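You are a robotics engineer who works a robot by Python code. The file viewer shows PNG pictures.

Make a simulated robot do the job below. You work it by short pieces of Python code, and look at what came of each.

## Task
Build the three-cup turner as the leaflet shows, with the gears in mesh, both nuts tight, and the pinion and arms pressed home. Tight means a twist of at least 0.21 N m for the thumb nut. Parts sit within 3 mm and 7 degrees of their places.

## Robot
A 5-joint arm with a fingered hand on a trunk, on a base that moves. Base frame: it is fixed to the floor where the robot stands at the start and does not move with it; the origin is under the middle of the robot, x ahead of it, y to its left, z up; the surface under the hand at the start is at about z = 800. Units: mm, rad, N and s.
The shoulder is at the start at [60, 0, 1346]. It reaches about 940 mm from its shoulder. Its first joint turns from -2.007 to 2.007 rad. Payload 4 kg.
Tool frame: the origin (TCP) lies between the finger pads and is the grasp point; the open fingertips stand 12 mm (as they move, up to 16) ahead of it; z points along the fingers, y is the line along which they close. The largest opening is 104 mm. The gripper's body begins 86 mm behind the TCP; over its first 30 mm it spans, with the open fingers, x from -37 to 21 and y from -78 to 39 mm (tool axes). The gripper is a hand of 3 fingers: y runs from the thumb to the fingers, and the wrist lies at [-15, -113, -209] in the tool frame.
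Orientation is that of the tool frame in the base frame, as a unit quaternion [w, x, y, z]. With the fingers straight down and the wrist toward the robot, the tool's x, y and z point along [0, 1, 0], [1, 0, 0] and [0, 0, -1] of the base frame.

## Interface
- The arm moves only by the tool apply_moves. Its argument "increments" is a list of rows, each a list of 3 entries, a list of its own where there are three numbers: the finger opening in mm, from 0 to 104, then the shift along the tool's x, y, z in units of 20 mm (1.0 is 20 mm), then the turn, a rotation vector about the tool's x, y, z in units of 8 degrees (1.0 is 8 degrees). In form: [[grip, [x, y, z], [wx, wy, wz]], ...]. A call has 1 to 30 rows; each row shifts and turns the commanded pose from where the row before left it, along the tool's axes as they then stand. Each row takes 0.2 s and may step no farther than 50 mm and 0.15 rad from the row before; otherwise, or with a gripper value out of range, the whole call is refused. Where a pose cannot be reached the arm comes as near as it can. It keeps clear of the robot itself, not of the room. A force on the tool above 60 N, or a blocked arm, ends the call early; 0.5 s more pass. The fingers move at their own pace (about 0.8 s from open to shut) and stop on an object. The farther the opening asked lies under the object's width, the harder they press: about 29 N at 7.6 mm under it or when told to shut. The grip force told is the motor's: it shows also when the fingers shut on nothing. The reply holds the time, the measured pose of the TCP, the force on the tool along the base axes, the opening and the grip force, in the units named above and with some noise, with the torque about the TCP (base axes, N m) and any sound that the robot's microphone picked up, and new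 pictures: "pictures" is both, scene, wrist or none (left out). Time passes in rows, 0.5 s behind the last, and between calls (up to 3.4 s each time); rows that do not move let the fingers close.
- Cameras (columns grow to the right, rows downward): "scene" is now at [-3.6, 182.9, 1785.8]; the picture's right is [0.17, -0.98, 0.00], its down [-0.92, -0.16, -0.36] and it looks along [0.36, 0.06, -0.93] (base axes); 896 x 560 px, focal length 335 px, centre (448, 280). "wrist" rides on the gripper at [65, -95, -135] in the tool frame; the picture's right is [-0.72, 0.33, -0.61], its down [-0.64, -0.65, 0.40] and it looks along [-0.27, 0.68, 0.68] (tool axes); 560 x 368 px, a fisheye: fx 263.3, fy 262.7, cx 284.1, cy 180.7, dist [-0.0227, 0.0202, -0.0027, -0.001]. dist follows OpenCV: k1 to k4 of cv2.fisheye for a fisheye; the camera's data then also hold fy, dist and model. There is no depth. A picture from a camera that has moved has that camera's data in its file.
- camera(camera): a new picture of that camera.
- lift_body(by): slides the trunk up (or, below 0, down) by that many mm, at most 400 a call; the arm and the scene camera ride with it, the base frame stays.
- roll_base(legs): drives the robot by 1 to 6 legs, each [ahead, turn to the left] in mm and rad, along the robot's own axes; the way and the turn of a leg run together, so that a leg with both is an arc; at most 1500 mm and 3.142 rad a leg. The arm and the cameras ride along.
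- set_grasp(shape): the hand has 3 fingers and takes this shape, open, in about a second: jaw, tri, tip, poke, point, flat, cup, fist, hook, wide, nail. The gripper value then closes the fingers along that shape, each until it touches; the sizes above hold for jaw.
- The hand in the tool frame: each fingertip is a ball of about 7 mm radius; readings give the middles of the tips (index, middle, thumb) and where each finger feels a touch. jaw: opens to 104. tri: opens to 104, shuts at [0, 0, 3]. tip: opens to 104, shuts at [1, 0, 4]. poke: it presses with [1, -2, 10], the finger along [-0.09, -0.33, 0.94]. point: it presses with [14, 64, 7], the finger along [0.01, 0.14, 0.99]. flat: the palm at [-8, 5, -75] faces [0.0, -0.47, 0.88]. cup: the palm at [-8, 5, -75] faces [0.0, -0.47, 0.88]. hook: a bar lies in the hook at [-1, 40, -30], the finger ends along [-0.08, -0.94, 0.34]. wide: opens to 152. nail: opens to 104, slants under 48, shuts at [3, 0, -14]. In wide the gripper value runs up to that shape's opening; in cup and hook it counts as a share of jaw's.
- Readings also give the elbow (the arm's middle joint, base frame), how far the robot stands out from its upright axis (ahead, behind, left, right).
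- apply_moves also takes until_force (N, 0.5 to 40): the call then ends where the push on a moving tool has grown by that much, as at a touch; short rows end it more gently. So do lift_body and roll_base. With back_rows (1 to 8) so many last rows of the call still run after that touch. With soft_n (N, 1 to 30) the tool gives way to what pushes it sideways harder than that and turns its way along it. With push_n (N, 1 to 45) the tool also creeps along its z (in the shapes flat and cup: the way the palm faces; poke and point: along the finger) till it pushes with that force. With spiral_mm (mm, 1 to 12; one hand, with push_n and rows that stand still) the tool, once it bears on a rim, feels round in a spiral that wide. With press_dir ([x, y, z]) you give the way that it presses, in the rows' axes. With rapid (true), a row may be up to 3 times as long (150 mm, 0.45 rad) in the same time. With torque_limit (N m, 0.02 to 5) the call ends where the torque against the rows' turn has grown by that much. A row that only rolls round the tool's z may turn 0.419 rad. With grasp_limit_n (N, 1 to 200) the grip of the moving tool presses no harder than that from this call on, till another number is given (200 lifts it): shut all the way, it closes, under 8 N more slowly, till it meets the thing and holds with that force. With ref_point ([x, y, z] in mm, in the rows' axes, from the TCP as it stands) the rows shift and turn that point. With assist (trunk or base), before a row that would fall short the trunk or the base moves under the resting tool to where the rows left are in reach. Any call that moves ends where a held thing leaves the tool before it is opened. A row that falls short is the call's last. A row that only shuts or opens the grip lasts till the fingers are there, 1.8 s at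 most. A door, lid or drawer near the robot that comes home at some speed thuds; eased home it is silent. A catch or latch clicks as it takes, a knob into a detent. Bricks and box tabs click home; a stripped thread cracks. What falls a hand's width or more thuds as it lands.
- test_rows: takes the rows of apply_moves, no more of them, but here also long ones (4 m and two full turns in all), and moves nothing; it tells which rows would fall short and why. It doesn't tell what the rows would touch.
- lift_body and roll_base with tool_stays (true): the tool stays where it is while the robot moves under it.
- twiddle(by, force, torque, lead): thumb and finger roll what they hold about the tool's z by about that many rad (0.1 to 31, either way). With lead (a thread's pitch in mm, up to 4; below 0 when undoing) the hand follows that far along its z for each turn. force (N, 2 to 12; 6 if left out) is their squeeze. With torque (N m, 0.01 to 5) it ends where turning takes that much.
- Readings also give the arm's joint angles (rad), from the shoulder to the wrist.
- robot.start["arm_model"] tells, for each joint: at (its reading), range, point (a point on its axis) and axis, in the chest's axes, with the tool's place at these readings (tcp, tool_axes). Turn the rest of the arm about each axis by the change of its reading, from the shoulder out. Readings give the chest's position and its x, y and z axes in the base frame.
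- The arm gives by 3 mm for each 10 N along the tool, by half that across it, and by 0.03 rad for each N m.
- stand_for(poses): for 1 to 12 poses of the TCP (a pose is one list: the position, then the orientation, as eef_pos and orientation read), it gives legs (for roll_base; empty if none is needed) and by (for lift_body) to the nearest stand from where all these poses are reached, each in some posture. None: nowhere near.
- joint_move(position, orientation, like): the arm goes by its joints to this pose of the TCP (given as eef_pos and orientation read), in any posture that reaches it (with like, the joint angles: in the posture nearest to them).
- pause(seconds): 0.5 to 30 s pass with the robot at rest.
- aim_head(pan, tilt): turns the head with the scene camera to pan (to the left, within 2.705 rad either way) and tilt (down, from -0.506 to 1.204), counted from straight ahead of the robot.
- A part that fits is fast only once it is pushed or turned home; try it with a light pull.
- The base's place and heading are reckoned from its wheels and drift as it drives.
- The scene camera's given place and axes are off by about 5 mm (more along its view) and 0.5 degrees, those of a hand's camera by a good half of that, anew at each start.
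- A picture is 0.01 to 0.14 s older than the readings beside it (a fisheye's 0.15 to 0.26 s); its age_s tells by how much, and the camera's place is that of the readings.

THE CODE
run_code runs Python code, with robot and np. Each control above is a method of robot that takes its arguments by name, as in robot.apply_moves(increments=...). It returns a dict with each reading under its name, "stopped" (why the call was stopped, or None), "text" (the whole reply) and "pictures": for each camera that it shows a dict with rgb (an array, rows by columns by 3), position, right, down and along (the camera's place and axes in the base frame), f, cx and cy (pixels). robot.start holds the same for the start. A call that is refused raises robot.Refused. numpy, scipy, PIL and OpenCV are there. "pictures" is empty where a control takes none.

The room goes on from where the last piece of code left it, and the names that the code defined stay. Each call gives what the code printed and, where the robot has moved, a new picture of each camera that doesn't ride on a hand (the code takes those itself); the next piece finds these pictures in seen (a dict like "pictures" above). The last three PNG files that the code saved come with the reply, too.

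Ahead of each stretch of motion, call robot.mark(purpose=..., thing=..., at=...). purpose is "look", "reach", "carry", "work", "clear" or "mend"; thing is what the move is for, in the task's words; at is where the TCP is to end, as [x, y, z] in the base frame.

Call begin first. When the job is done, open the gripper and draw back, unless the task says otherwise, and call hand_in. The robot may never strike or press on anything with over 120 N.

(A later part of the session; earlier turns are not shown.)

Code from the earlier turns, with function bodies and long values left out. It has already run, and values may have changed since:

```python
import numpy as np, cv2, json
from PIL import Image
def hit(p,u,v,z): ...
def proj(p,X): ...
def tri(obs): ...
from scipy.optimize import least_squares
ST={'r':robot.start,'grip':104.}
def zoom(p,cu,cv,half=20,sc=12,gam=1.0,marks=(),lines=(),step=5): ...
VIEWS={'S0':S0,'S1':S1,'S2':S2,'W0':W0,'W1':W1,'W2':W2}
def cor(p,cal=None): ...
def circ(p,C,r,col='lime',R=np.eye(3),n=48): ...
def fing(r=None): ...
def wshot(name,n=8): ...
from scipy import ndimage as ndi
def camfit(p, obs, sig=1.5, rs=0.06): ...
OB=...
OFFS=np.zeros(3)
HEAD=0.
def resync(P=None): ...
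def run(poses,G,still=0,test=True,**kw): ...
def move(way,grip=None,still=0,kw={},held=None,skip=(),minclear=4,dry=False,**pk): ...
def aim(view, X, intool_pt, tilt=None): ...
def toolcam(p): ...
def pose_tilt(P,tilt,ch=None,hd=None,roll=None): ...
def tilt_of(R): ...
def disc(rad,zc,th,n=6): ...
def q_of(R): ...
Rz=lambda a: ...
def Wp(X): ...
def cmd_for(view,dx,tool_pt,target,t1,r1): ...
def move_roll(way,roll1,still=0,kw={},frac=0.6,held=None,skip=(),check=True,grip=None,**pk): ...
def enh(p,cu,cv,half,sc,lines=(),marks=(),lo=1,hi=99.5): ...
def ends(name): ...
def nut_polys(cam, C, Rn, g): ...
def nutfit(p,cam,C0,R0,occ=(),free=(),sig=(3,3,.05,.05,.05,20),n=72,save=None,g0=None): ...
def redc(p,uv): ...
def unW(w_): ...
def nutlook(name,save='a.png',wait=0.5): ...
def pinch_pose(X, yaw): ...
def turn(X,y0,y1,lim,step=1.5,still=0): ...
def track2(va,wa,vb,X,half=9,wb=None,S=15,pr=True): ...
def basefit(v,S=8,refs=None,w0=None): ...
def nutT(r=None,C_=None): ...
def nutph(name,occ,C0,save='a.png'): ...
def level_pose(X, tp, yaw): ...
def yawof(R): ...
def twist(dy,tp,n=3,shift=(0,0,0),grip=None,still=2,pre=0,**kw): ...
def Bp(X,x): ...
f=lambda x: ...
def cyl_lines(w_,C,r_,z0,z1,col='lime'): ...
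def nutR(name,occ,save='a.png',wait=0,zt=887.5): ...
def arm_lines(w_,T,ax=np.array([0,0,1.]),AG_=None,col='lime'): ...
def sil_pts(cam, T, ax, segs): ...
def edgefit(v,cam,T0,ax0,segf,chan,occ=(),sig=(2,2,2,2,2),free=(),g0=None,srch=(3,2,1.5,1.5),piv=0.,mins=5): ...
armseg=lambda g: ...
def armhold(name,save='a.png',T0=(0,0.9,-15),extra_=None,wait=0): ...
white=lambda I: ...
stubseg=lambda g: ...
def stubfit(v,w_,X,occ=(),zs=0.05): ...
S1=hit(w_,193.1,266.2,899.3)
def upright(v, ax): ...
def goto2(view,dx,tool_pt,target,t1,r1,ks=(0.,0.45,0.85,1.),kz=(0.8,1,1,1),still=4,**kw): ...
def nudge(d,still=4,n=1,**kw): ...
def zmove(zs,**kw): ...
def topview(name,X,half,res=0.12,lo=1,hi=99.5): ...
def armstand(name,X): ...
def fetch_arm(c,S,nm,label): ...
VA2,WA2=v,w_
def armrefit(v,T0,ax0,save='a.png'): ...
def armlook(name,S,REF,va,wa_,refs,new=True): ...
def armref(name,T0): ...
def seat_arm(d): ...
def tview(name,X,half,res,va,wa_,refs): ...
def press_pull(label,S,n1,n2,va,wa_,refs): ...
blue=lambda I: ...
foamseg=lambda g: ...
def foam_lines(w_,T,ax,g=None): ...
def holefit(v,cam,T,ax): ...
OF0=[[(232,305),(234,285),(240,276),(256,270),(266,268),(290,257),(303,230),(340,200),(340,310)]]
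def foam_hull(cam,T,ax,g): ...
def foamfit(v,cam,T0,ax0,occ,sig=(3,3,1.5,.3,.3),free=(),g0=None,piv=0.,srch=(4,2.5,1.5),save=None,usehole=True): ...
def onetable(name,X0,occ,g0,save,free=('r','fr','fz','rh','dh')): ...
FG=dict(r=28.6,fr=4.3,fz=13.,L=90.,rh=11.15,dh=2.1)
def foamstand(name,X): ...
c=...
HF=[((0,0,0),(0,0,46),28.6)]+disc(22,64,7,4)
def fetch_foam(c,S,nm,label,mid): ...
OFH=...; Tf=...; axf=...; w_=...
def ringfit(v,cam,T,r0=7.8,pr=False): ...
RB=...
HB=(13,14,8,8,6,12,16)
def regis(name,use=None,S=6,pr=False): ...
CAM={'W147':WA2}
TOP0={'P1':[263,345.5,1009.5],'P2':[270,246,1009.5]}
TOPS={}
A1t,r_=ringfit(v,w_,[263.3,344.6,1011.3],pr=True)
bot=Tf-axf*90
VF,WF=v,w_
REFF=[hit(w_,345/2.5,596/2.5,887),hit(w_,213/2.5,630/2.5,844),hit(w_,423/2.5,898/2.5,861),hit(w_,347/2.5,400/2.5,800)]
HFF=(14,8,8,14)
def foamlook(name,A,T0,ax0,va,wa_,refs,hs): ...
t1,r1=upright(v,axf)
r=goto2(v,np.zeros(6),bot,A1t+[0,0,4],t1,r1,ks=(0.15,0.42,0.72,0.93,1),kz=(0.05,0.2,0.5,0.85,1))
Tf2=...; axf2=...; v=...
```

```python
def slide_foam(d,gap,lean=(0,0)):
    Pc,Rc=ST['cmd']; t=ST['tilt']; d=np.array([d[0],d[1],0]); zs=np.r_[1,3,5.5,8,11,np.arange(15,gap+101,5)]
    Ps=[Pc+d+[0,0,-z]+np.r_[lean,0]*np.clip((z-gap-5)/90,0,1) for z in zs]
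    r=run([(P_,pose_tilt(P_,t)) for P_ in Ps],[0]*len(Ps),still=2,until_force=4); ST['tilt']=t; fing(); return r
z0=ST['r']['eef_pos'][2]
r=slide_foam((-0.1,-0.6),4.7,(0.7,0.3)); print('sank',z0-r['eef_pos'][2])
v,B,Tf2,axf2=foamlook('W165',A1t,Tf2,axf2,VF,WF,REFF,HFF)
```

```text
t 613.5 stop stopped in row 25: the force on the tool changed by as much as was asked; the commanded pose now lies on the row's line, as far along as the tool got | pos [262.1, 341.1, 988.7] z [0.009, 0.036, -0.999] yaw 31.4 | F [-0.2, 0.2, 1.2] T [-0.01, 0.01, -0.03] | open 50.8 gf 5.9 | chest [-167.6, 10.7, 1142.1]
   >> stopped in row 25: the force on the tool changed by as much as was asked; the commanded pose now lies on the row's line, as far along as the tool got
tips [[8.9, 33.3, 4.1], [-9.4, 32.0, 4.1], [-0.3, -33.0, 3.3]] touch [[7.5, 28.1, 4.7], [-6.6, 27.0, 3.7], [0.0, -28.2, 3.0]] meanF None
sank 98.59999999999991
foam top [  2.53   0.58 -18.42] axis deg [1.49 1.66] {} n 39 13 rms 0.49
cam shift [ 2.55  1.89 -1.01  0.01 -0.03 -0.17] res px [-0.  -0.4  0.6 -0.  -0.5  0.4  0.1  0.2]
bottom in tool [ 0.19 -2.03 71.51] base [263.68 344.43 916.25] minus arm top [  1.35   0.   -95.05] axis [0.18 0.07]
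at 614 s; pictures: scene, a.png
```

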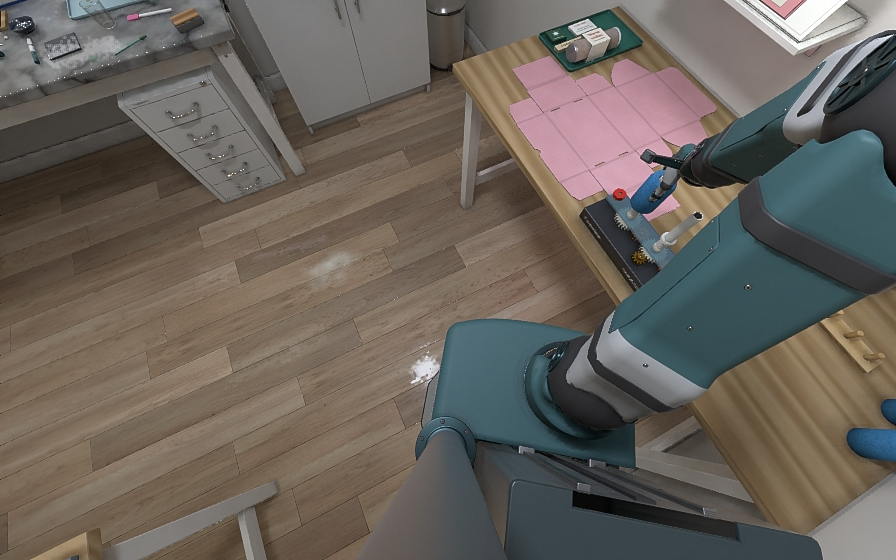

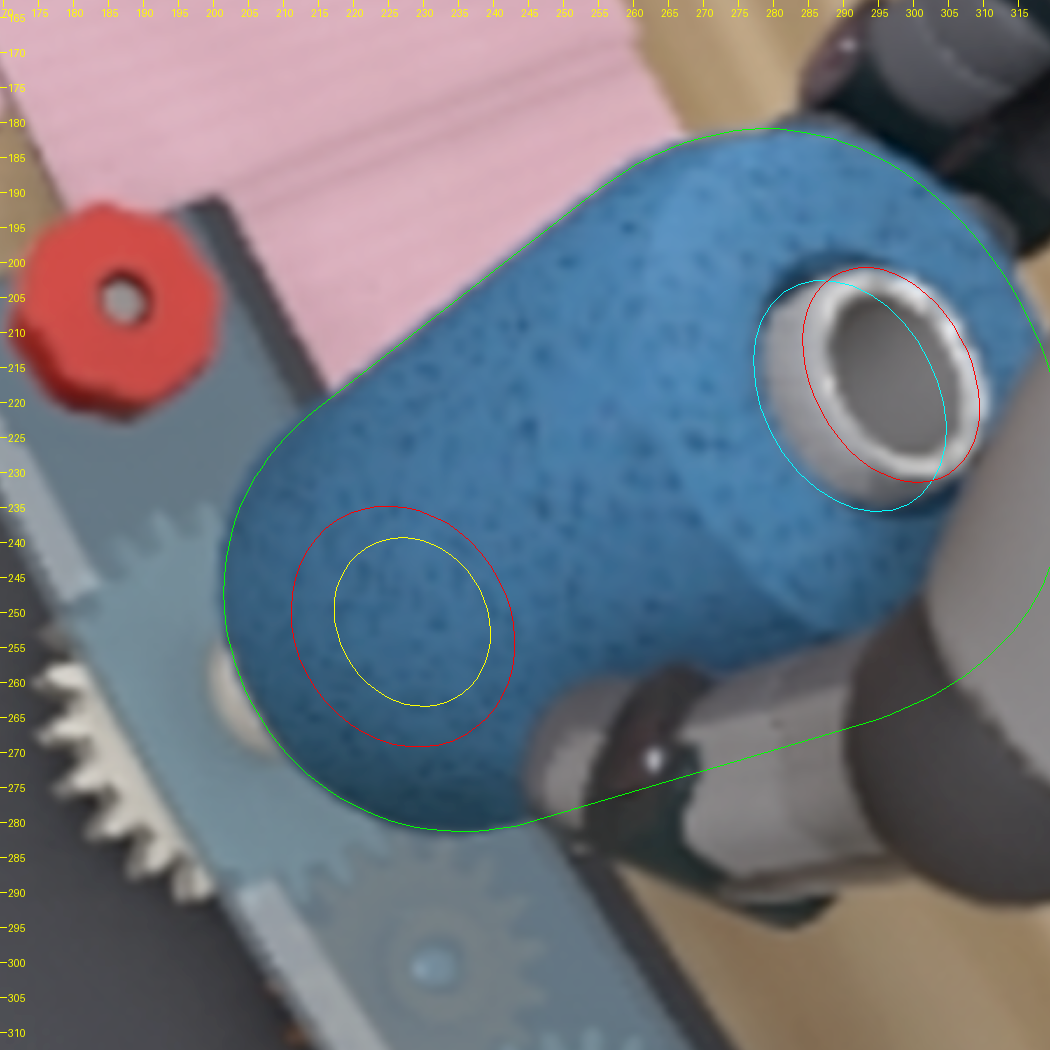

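```python
def leave_foam(S,key,label):
    robot.mark(purpose='clear',thing=label,at=[float(S[0]),float(S[1]),1040.])
    Pc,Rc=ST['cmd']; r=run([(Pc,Rc)]*2,[64,74]); fing()
    OB[key]=('c',tuple(Rz(-np.degrees(HEAD))@(S-OFFS))[:2],29,914,1012); ST['tilt']=float(tilt_of(Rc)); return r
r=leave_foam(A1t,'armP1','first blue foam')
F3=Wp((456,-296,890)); Pc,Rc=ST['cmd']
robot.mark(purpose='reach',thing='second blue foam',at=[float(F3[0]),float(F3[1]),872.])
r=move_roll([(Pc[0],Pc[1],1052,0),(390,200,1045,0),(440,-180,965,0),(F3[0]-3,F3[1]+2,922,0)],0.,grip=74,still=4,skip=('armP1',),rad=25,vmax=46)
if not r['stopped']:
    v=wshot('W166'); w_=cor(v); Image.fromarray(v['rgb']).resize((1400,920),Image.LANCZOS).save('b.png')
    T,ax,g=foamfit(v,w_,F3,[0,0,1.],OF0,sig=(5,5,.7,.2,.2),srch=(7,4,2.5,1.5),save='a.png')
```

```text
t 614.9 stop None | pos [262.2, 341.1, 988.2] z [0.013, 0.039, -0.999] yaw 31.3 | F [0.5, -0.2, 0.5] T [0.01, -0.01, 0.01] | open 75.3 gf 0.0 | chest [-167.4, 10.8, 1142.1]
tips [[9.2, 44.4, 4.0], [-8.9, 44.1, 4.1], [0.0, -45.2, 2.6]] touch None meanF [0.1, 0.02, 0.64]
clear: [('wallR', (19, 'mid', [458.0, -286.0, 922.0])), ('foam3', (23, 'idx', [458.0, -286.0, 922.0])), ('armP2', (26, 'thumb', [322.0, 275.0, 1049.0])), ('foam2', (55, 'idx', [458.0, -286.0, 922.0]))]
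t 619.7 stop None | pos [461.9, -285.8, 919.8] z [0.002, 0.001, -1.0] yaw -31.5 | F [-0.3, -0.9, 0.0] T [0.01, 0.0, 0.03] | open 75.6 gf 0.0 | chest [-167.3, 10.7, 1142.1]
foam top [ 454.4  -284.67  890.49] axis deg [0.16 0.  ] {} n 70 32 rms 0.31
at 620 s; pictures: scene, b.png, a.png
```

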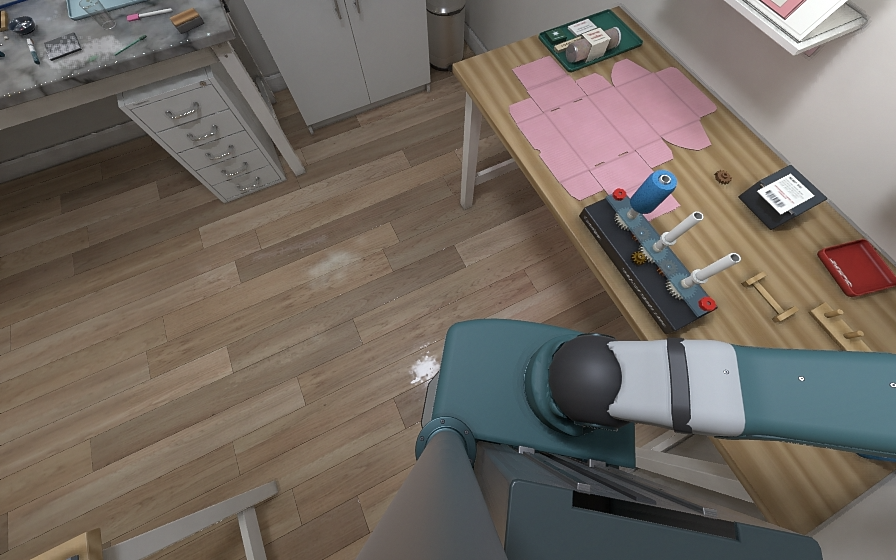

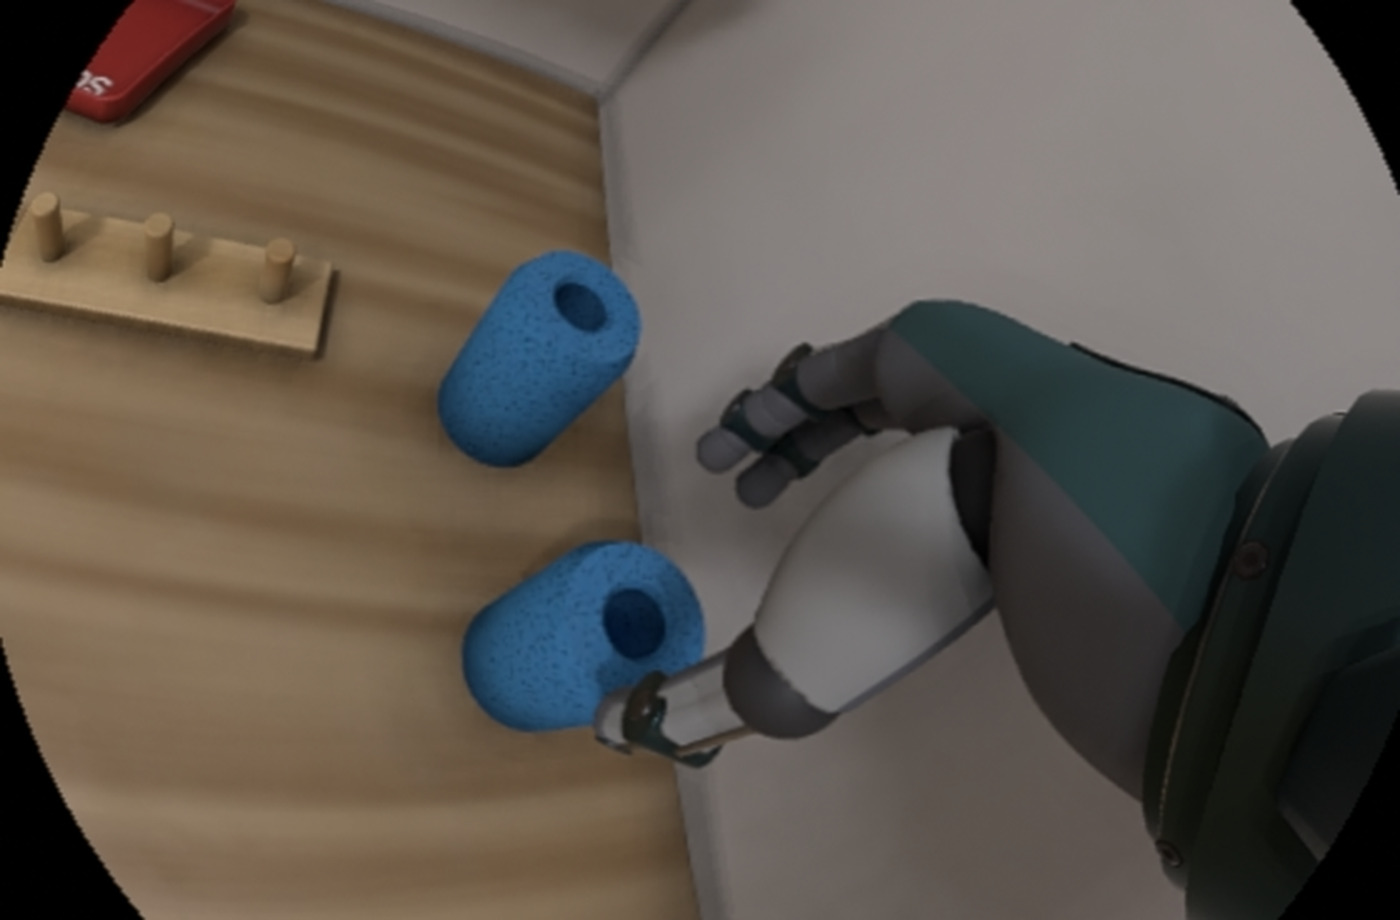

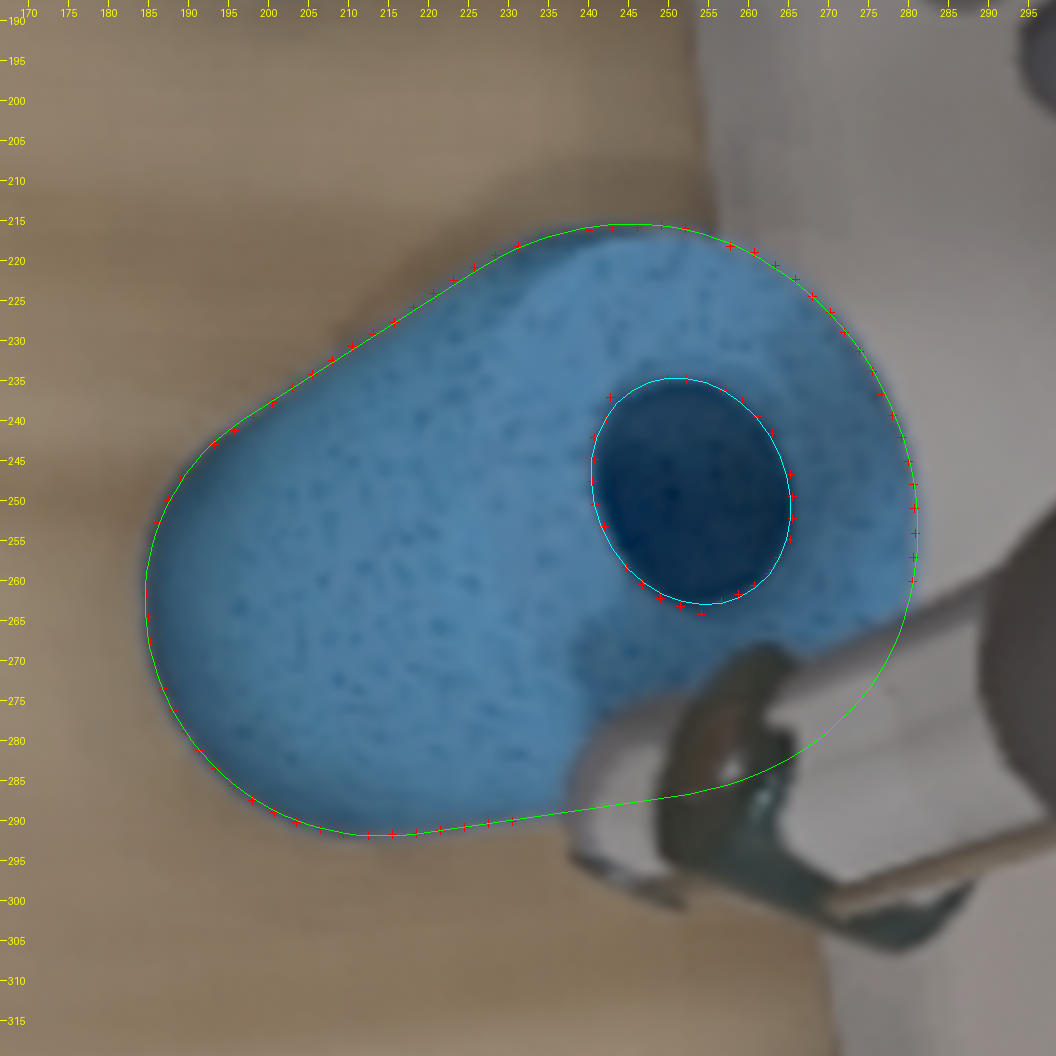

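```python
F3v=T.copy(); F2g=hit(w_,580/2.5-.3,306/2.5-.3,888); F2v,_,_=foamfit(v,w_,F2g+[0,0,2],[0,0,1.],[],sig=(5,5,.7,.2,.2))
resync(); ST['tilt']=0.
Tc=aim(v,[F3v[0],F3v[1],871.5],np.array([0.3,0.4,0.]),tilt=0); print(Tc)
r=move([(Tc[0],Tc[1],908,0),(*Tc,0)],grip=72,still=3,skip=('foam3',),vmax=18,acc=7,rad=8,gfrom=0.6,gto=1)
if not r['stopped']: v,c=foamstand('W167',F3v)
```

```text
foam top [ 569.27 -268.19  889.78] axis deg [0.56 0.01] {} n 90 32 rms 0.35
[ 454.   -284.87  871.48]
clear: [('wallR', (20, 'mid', [461.0, -286.0, 918.0])), ('foam2', (48, 'idx', [454.0, -285.0, 871.0])), ('rack', (145, 'idx', [454.0, -285.0, 871.0])), ('shelf', (204, 'palm', [461.0, -286.0, 919.0]))]
t 621.6 stop None | pos [454.1, -284.4, 871.4] z [0.0, 0.0, -1.0] yaw -31.6 | F [-0.2, 0.5, 0.4] T [-0.01, -0.03, -0.01] | open 74.0 gf 0.0 | chest [-167.3, 10.7, 1142.1]
tips [[9.3, 43.3, 3.8], [-9.1, 43.5, 4.0], [-0.4, -44.1, 2.8]] touch None meanF [-0.19, -0.39, -0.05]
foam top [ 454.73 -283.22  891.56] axis deg [0.11 0.01] {} n 38 18 rms 0.25
top in tool [  1.52  -0.03 -20.2 ] axis at tips [ 1.49 -0.07  1.8 ]
at 622 s; pictures: scene, a.png
```

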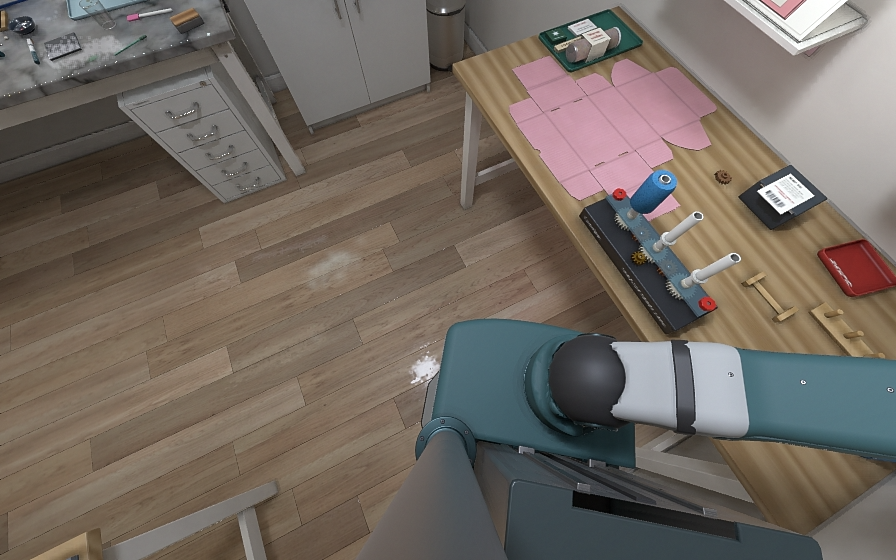

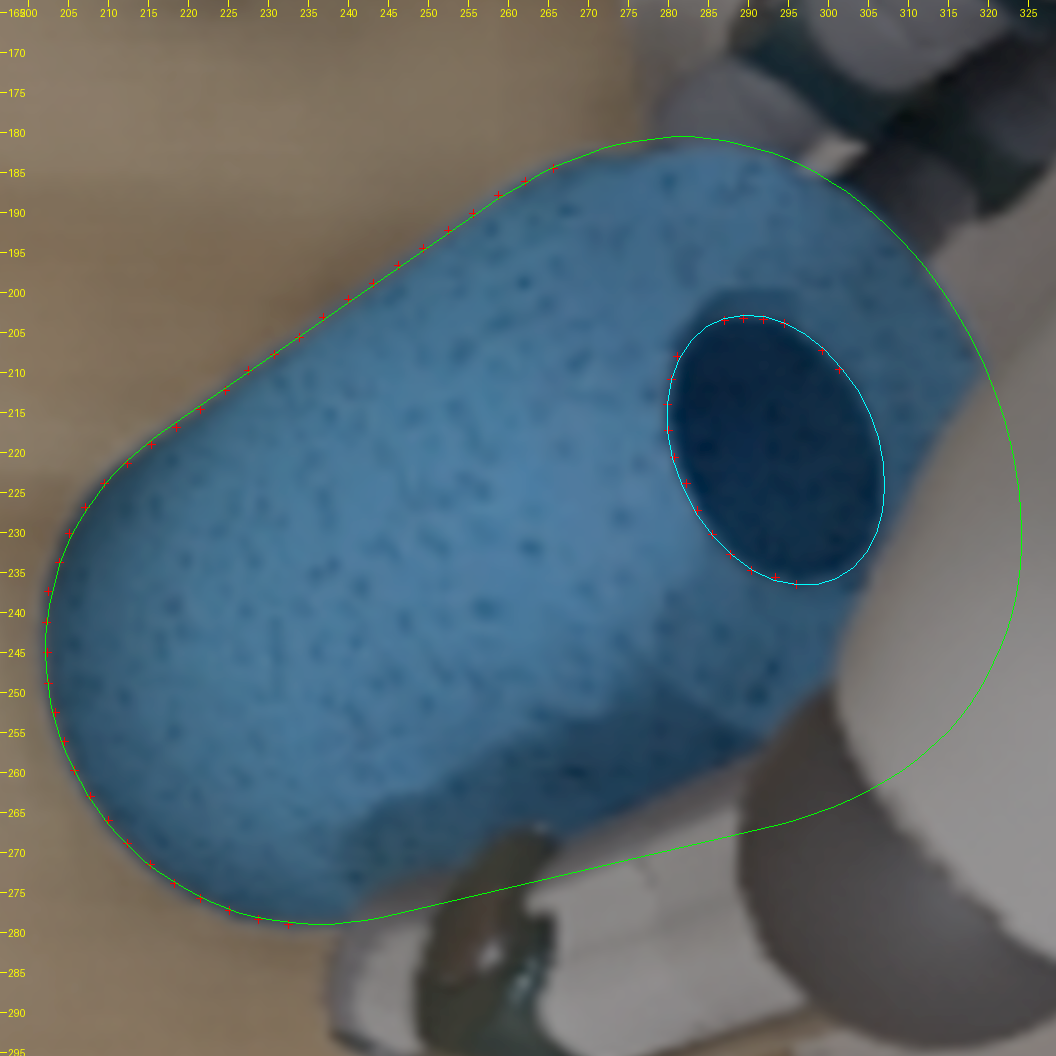

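```python
A2g=np.array([269.3,246.,1011.5])
r=fetch_foam(c*[0.8,1,1],A2g,'foam3','second blue foam',lambda P,E:[(435,-130,1010),(E[0]+55,E[1]-110,1098)])
def foamsee(name,Ag):
    v=wshot(name); w_=cor(v); tc=toolcam(v)
    Tf,axf,g=foamfit(v,tc,[0,0,-19.5],[0,0,-1.],OFH,sig=(1,1,1,2,2),piv=22,save='a.png'); print('bottom',Tf-axf*90)
    Image.fromarray(v['rgb']).resize((1400,920),Image.LANCZOS).save('b.png'); A,r_=ringfit(v,w_,Ag,pr=True); u=proj(w_,A)
    zoom(v,u[0],u[1],18,16,lines=[circ(w_,A,r_),circ(w_,A,10.2,'red')]).save('c.png'); return v,w_,Tf,axf,A
if not r['stopped']: v,w_,Tf,axf,A2t=foamsee('W168',A2g)
```

```text
t 623.4 stop None | pos [455.0, -283.3, 871.8] z [0.0, 0.0, -1.0] yaw -31.6 | F [-0.2, 0.1, -0.7] T [0.01, 0.0, 0.0] | open 50.9 gf 5.8 | chest [-167.3, 10.7, 1142.1]
tips [[8.8, 31.4, 4.5], [-8.6, 29.6, 4.3], [-0.3, -35.5, 3.1]] touch [[8.4, 26.4, 4.2], [-7.1, 25.5, 3.5], [0.1, -28.8, 2.4]] meanF [0.08, 0.16, -0.14]
clear: [('armP2', (12, 'held', [309.0, 236.0, 1094.0])), ('wallR', (29, 'palm', [454.0, -284.0, 893.0])), ('armP3', (34, 'held', [343.0, 169.0, 1096.0])), ('foam2', (63, 'idx', [454.0, -284.0, 874.0]))]
t 628.5 stop None | pos [307.4, 236.2, 1095.6] z [-0.003, -0.0, -1.0] yaw 19.6 | F [1.1, 0.4, -0.1] T [0.04, 0.04, -0.01] | open 50.2 gf 5.8 | chest [-167.4, 10.8, 1142.1]
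tips [[8.8, 31.4, 4.5], [-8.6, 29.6, 4.3], [0.1, -35.8, 3.3]] touch [[8.5, 26.3, 3.7], [-6.6, 25.2, 3.5], [0.6, -29.7, 2.7]] meanF [-0.05, -0.05, -0.24]
foam top [  1.19  -2.33 -19.63] axis deg [-0.23 -0.04] {} n 39 22 rms 0.33
bottom [ 1.55 -2.27 70.37]
ring [ 268.31  245.38 1011.5 ] r 7.77
at 629 s; pictures: scene, a.png, b.png, c.png
```

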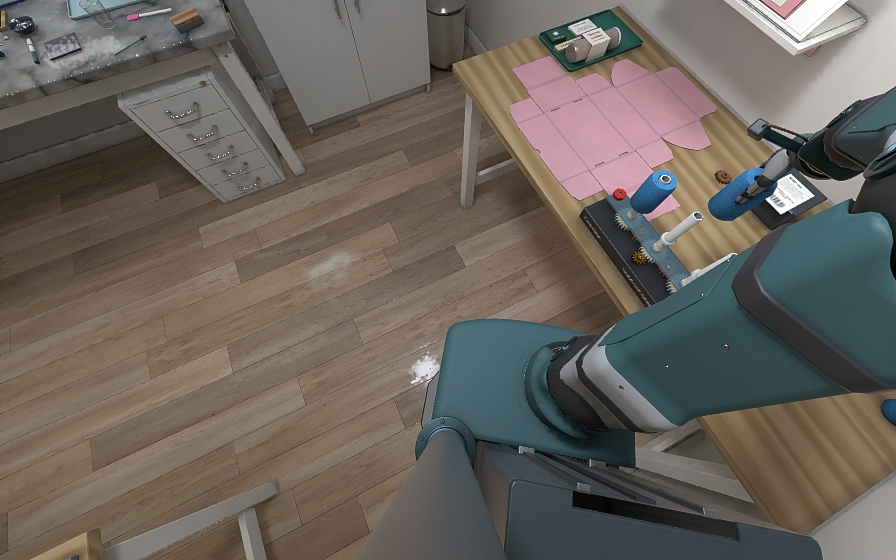

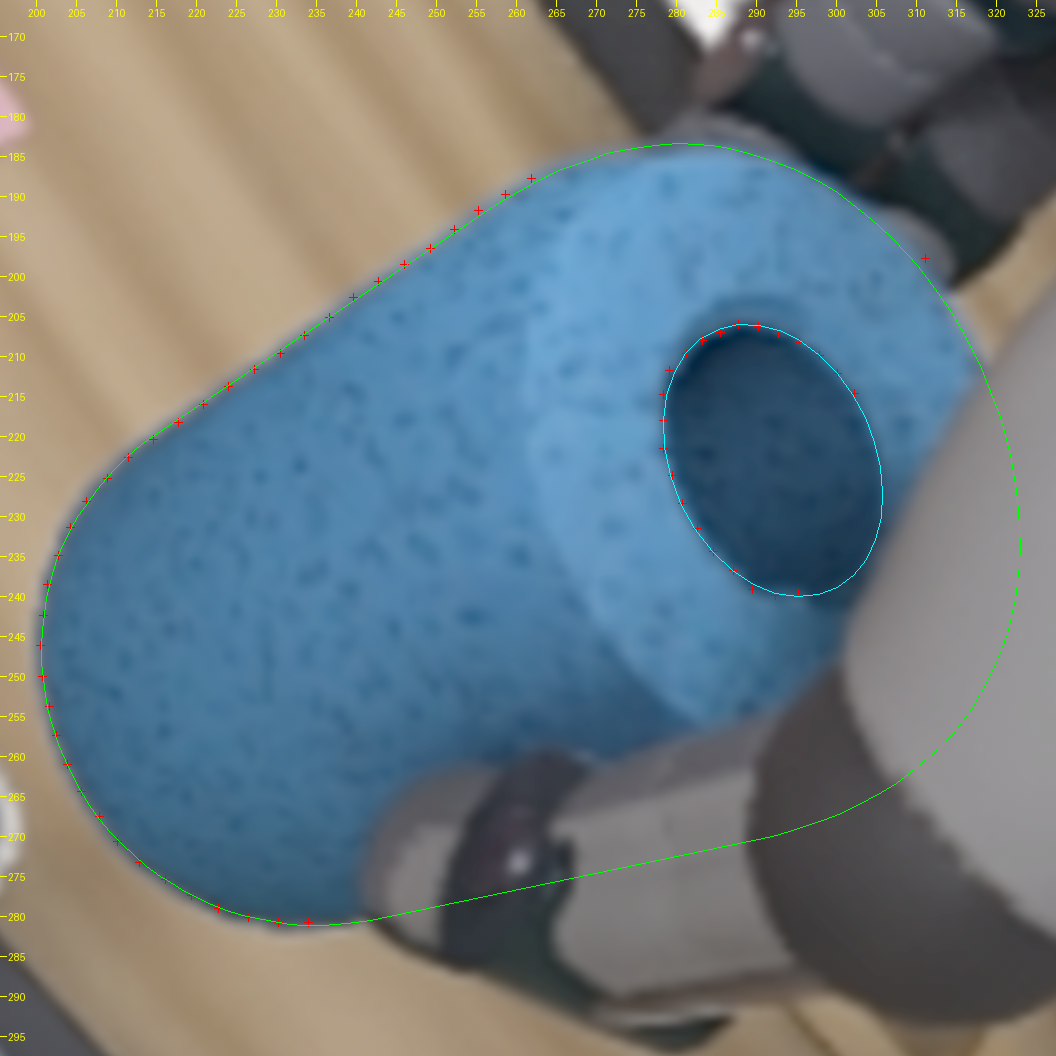

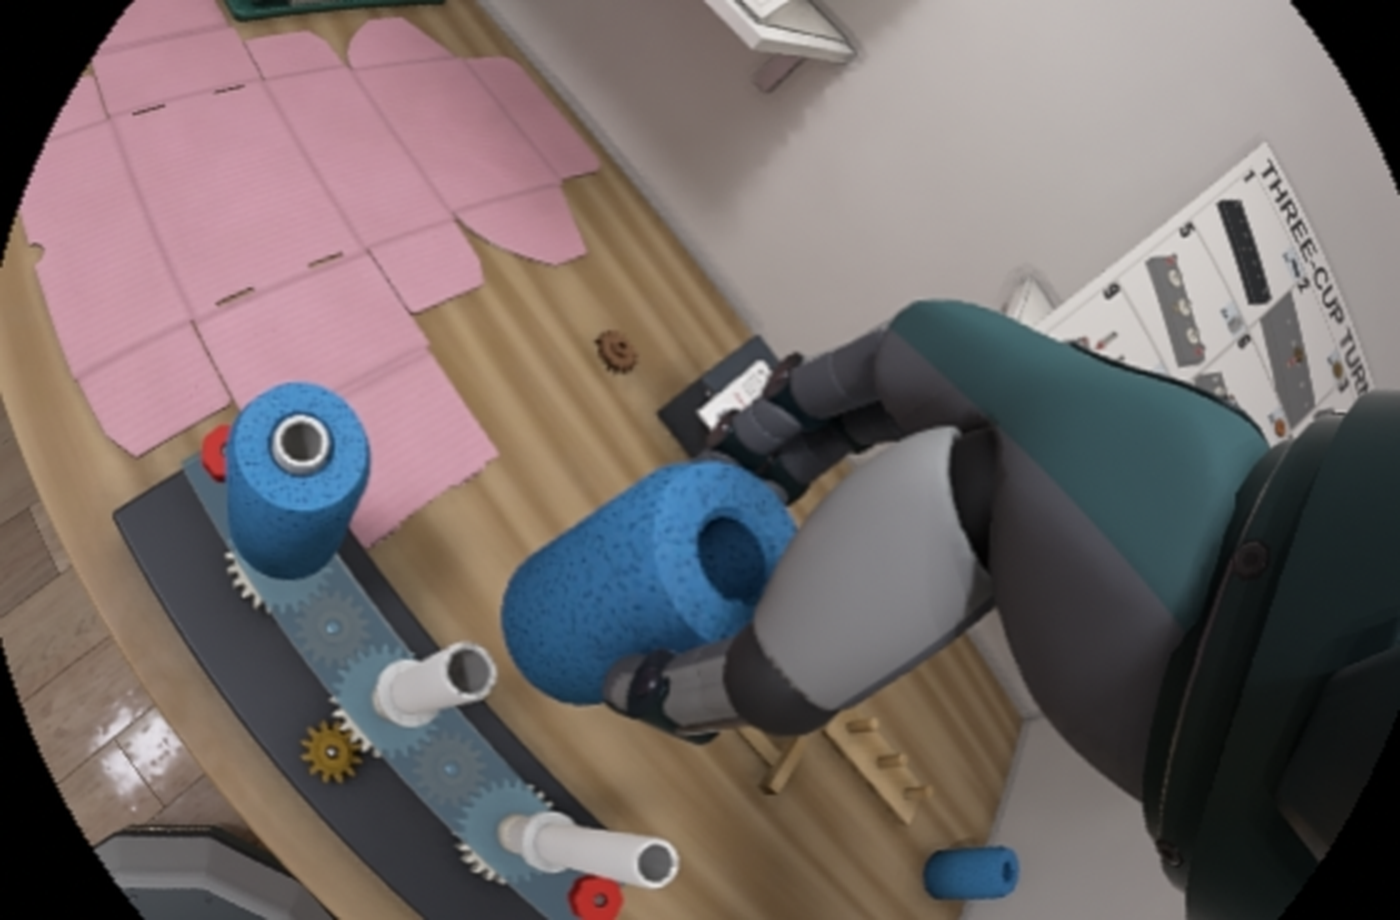

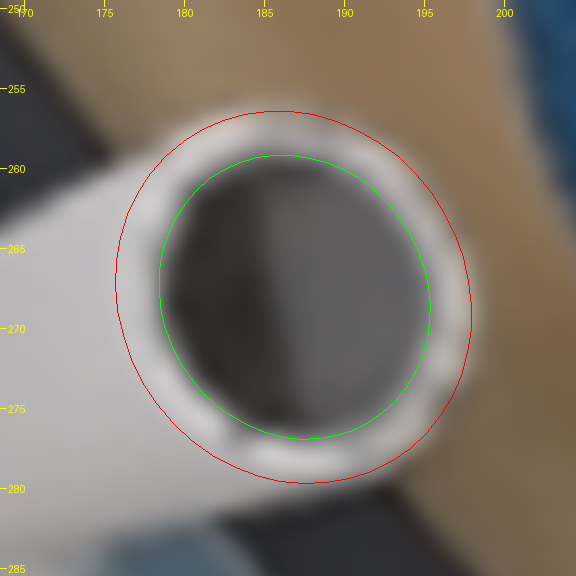

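```python
VF,WF=v,w_
REFF=[hit(w_,px/2.5,py/2.5,z) for px,py,z in [(331,751,861),(116,515,844),(235,296,800),(333,627,862)]]; HFF=(10,8,14,10)
print(np.round(REFF,1))
t1,r1=upright(v,axf); print(t1,r1)
r=goto2(v,np.zeros(6),Tf-axf*90,A2t+[0,0,4],t1,r1,ks=(0.15,0.42,0.72,0.93,1),kz=(0.05,0.2,0.5,0.85,1)); print(r['stopped'])
v,B,Tf2,axf2=foamlook('W169',A2t,Tf,axf,VF,WF,REFF,HFF)
Image.fromarray(v['rgb']).resize((1400,920),Image.LANCZOS).save('b.png')
```

```text
[[225.5 241.  861. ]
 [186.9 414.2 844. ]
 [330.  547.9 800. ]
 [267.4 294.  862. ]]
0.10573105996708894 -0.4841022257093154
t 630.4 stop None | pos [273.6, 245.0, 1084.7] z [0.003, -0.002, -1.0] yaw 22.8 | F [-0.5, 0.1, 0.1] T [0.06, 0.0, 0.01] | open 50.4 gf 6.3 | chest [-167.4, 10.8, 1142.1]
None
foam top [  0.91  -3.23 -19.88] axis deg [ 0.08 -0.57] {} n 39 22 rms 0.44
cam shift [-2.02  0.2  -0.73  0.04  0.03 -0.08] res px [ 0.2  0.1  0.3 -0.3  0.1 -0.1 -0.7  0.4]
bottom in tool [ 0.79 -2.33 70.11] base [ 269.    244.81 1013.85] minus arm top [ 0.69 -0.57  2.35] axis [-0.72  0.03]
at 630 s; pictures: scene, a.png, b.png
```

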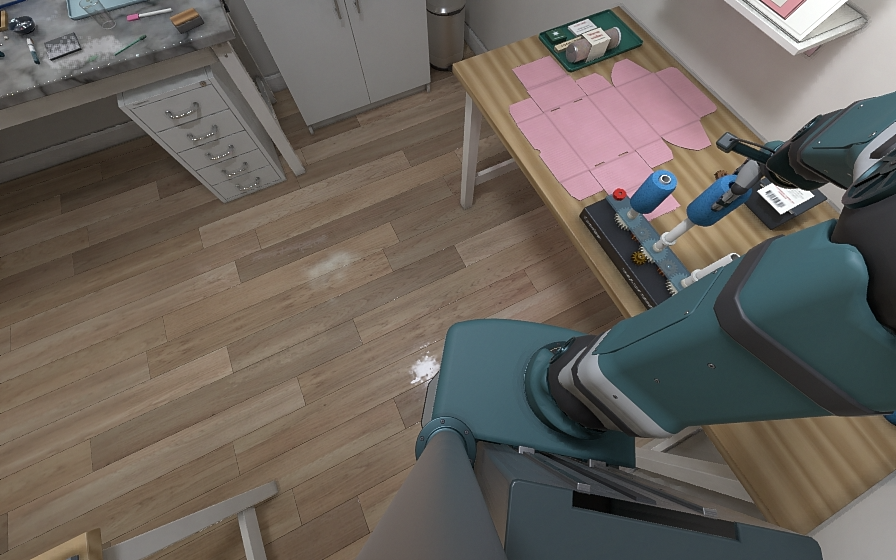

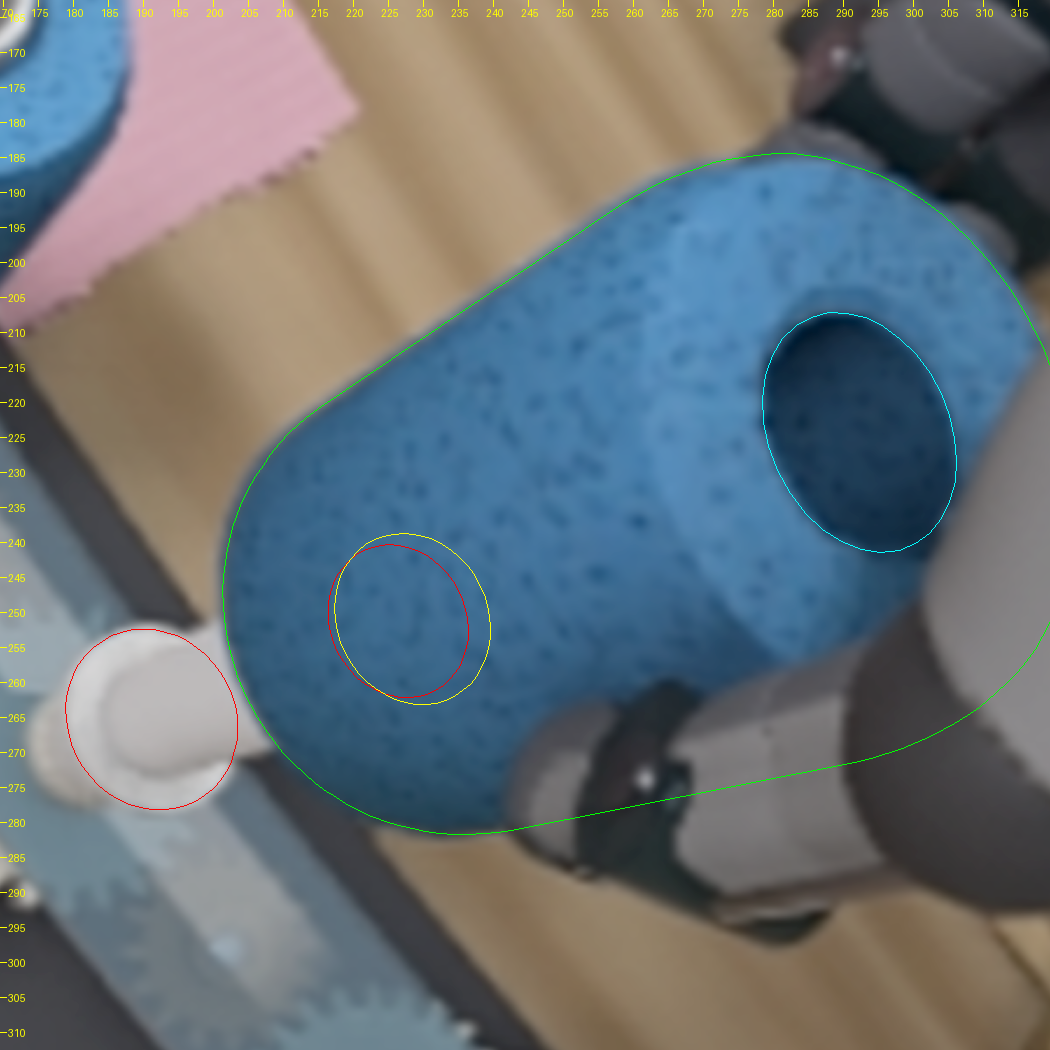

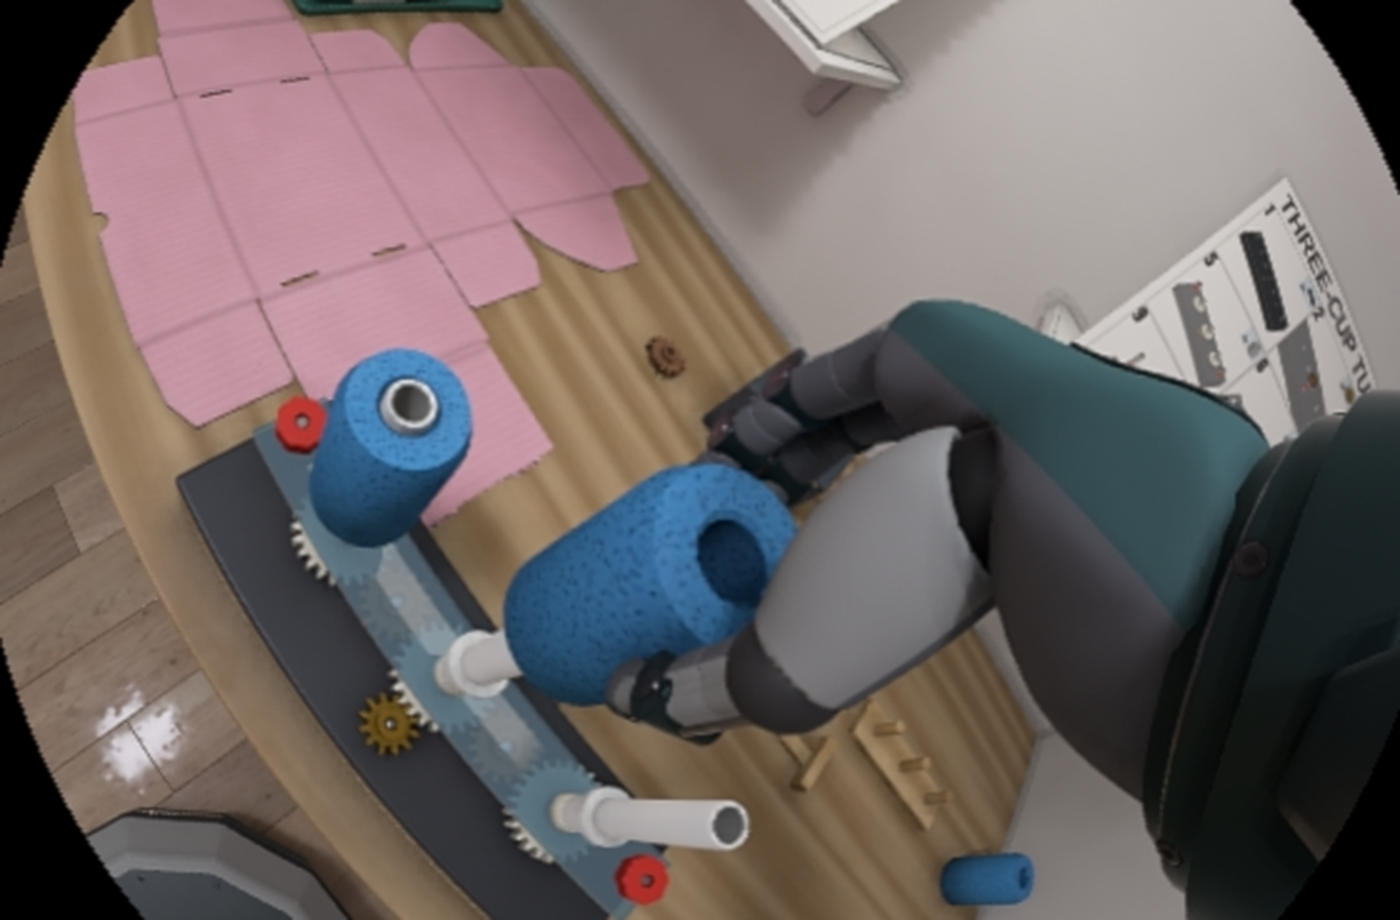

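```python
r=slide_foam((-0.6,0.5),2.4); print(r['stopped'])
v,B,Tf3,axf3=foamlook('W170',A2t,Tf2,axf2,VF,WF,REFF,HFF)
Image.fromarray(v['rgb']).resize((1400,920),Image.LANCZOS).save('b.png')
```

```text
t 635.8 stop stopped in row 25: the force on the tool changed by as much as was asked; the commanded pose now lies on the row's line, as far along as the tool got | pos [271.8, 244.0, 987.4] z [0.001, -0.003, -1.0] yaw 22.8 | F [-0.2, 0.0, 2.1] T [-0.04, 0.06, 0.02] | open 50.4 gf 5.6 | chest [-167.6, 10.8, 1142.1]
   >> stopped in row 25: the force on the tool changed by as much as was asked; the commanded pose now lies on the row's line, as far along as the tool got
tips [[8.8, 31.4, 4.5], [-8.6, 29.6, 4.3], [0.1, -36.3, 2.3]] touch [[9.4, 24.8, 4.0], [-7.0, 25.2, 3.9], [-0.1, -30.6, 2.6]] meanF [-1.67, -0.2, 4.65]
stopped in row 25: the force on the tool changed by as much as was asked; the commanded pose now lies on the row's line, as far along as the tool got
foam top [  1.22  -3.3  -19.82] axis deg [-0.21 -0.01] {} n 39 16 rms 0.51
cam shift [ 0.9   1.49 -0.97  0.03  0.05 -0.1 ] res px [-0.   0.3  0.6 -0.7 -0.4  0.2 -0.3  0.3]
bottom in tool [ 1.55 -3.29 70.18] base [268.98 245.32 916.3 ] minus arm top [  0.67  -0.06 -95.2 ] axis [0.01 0.01]
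at 636 s; pictures: scene, a.png, b.png
```

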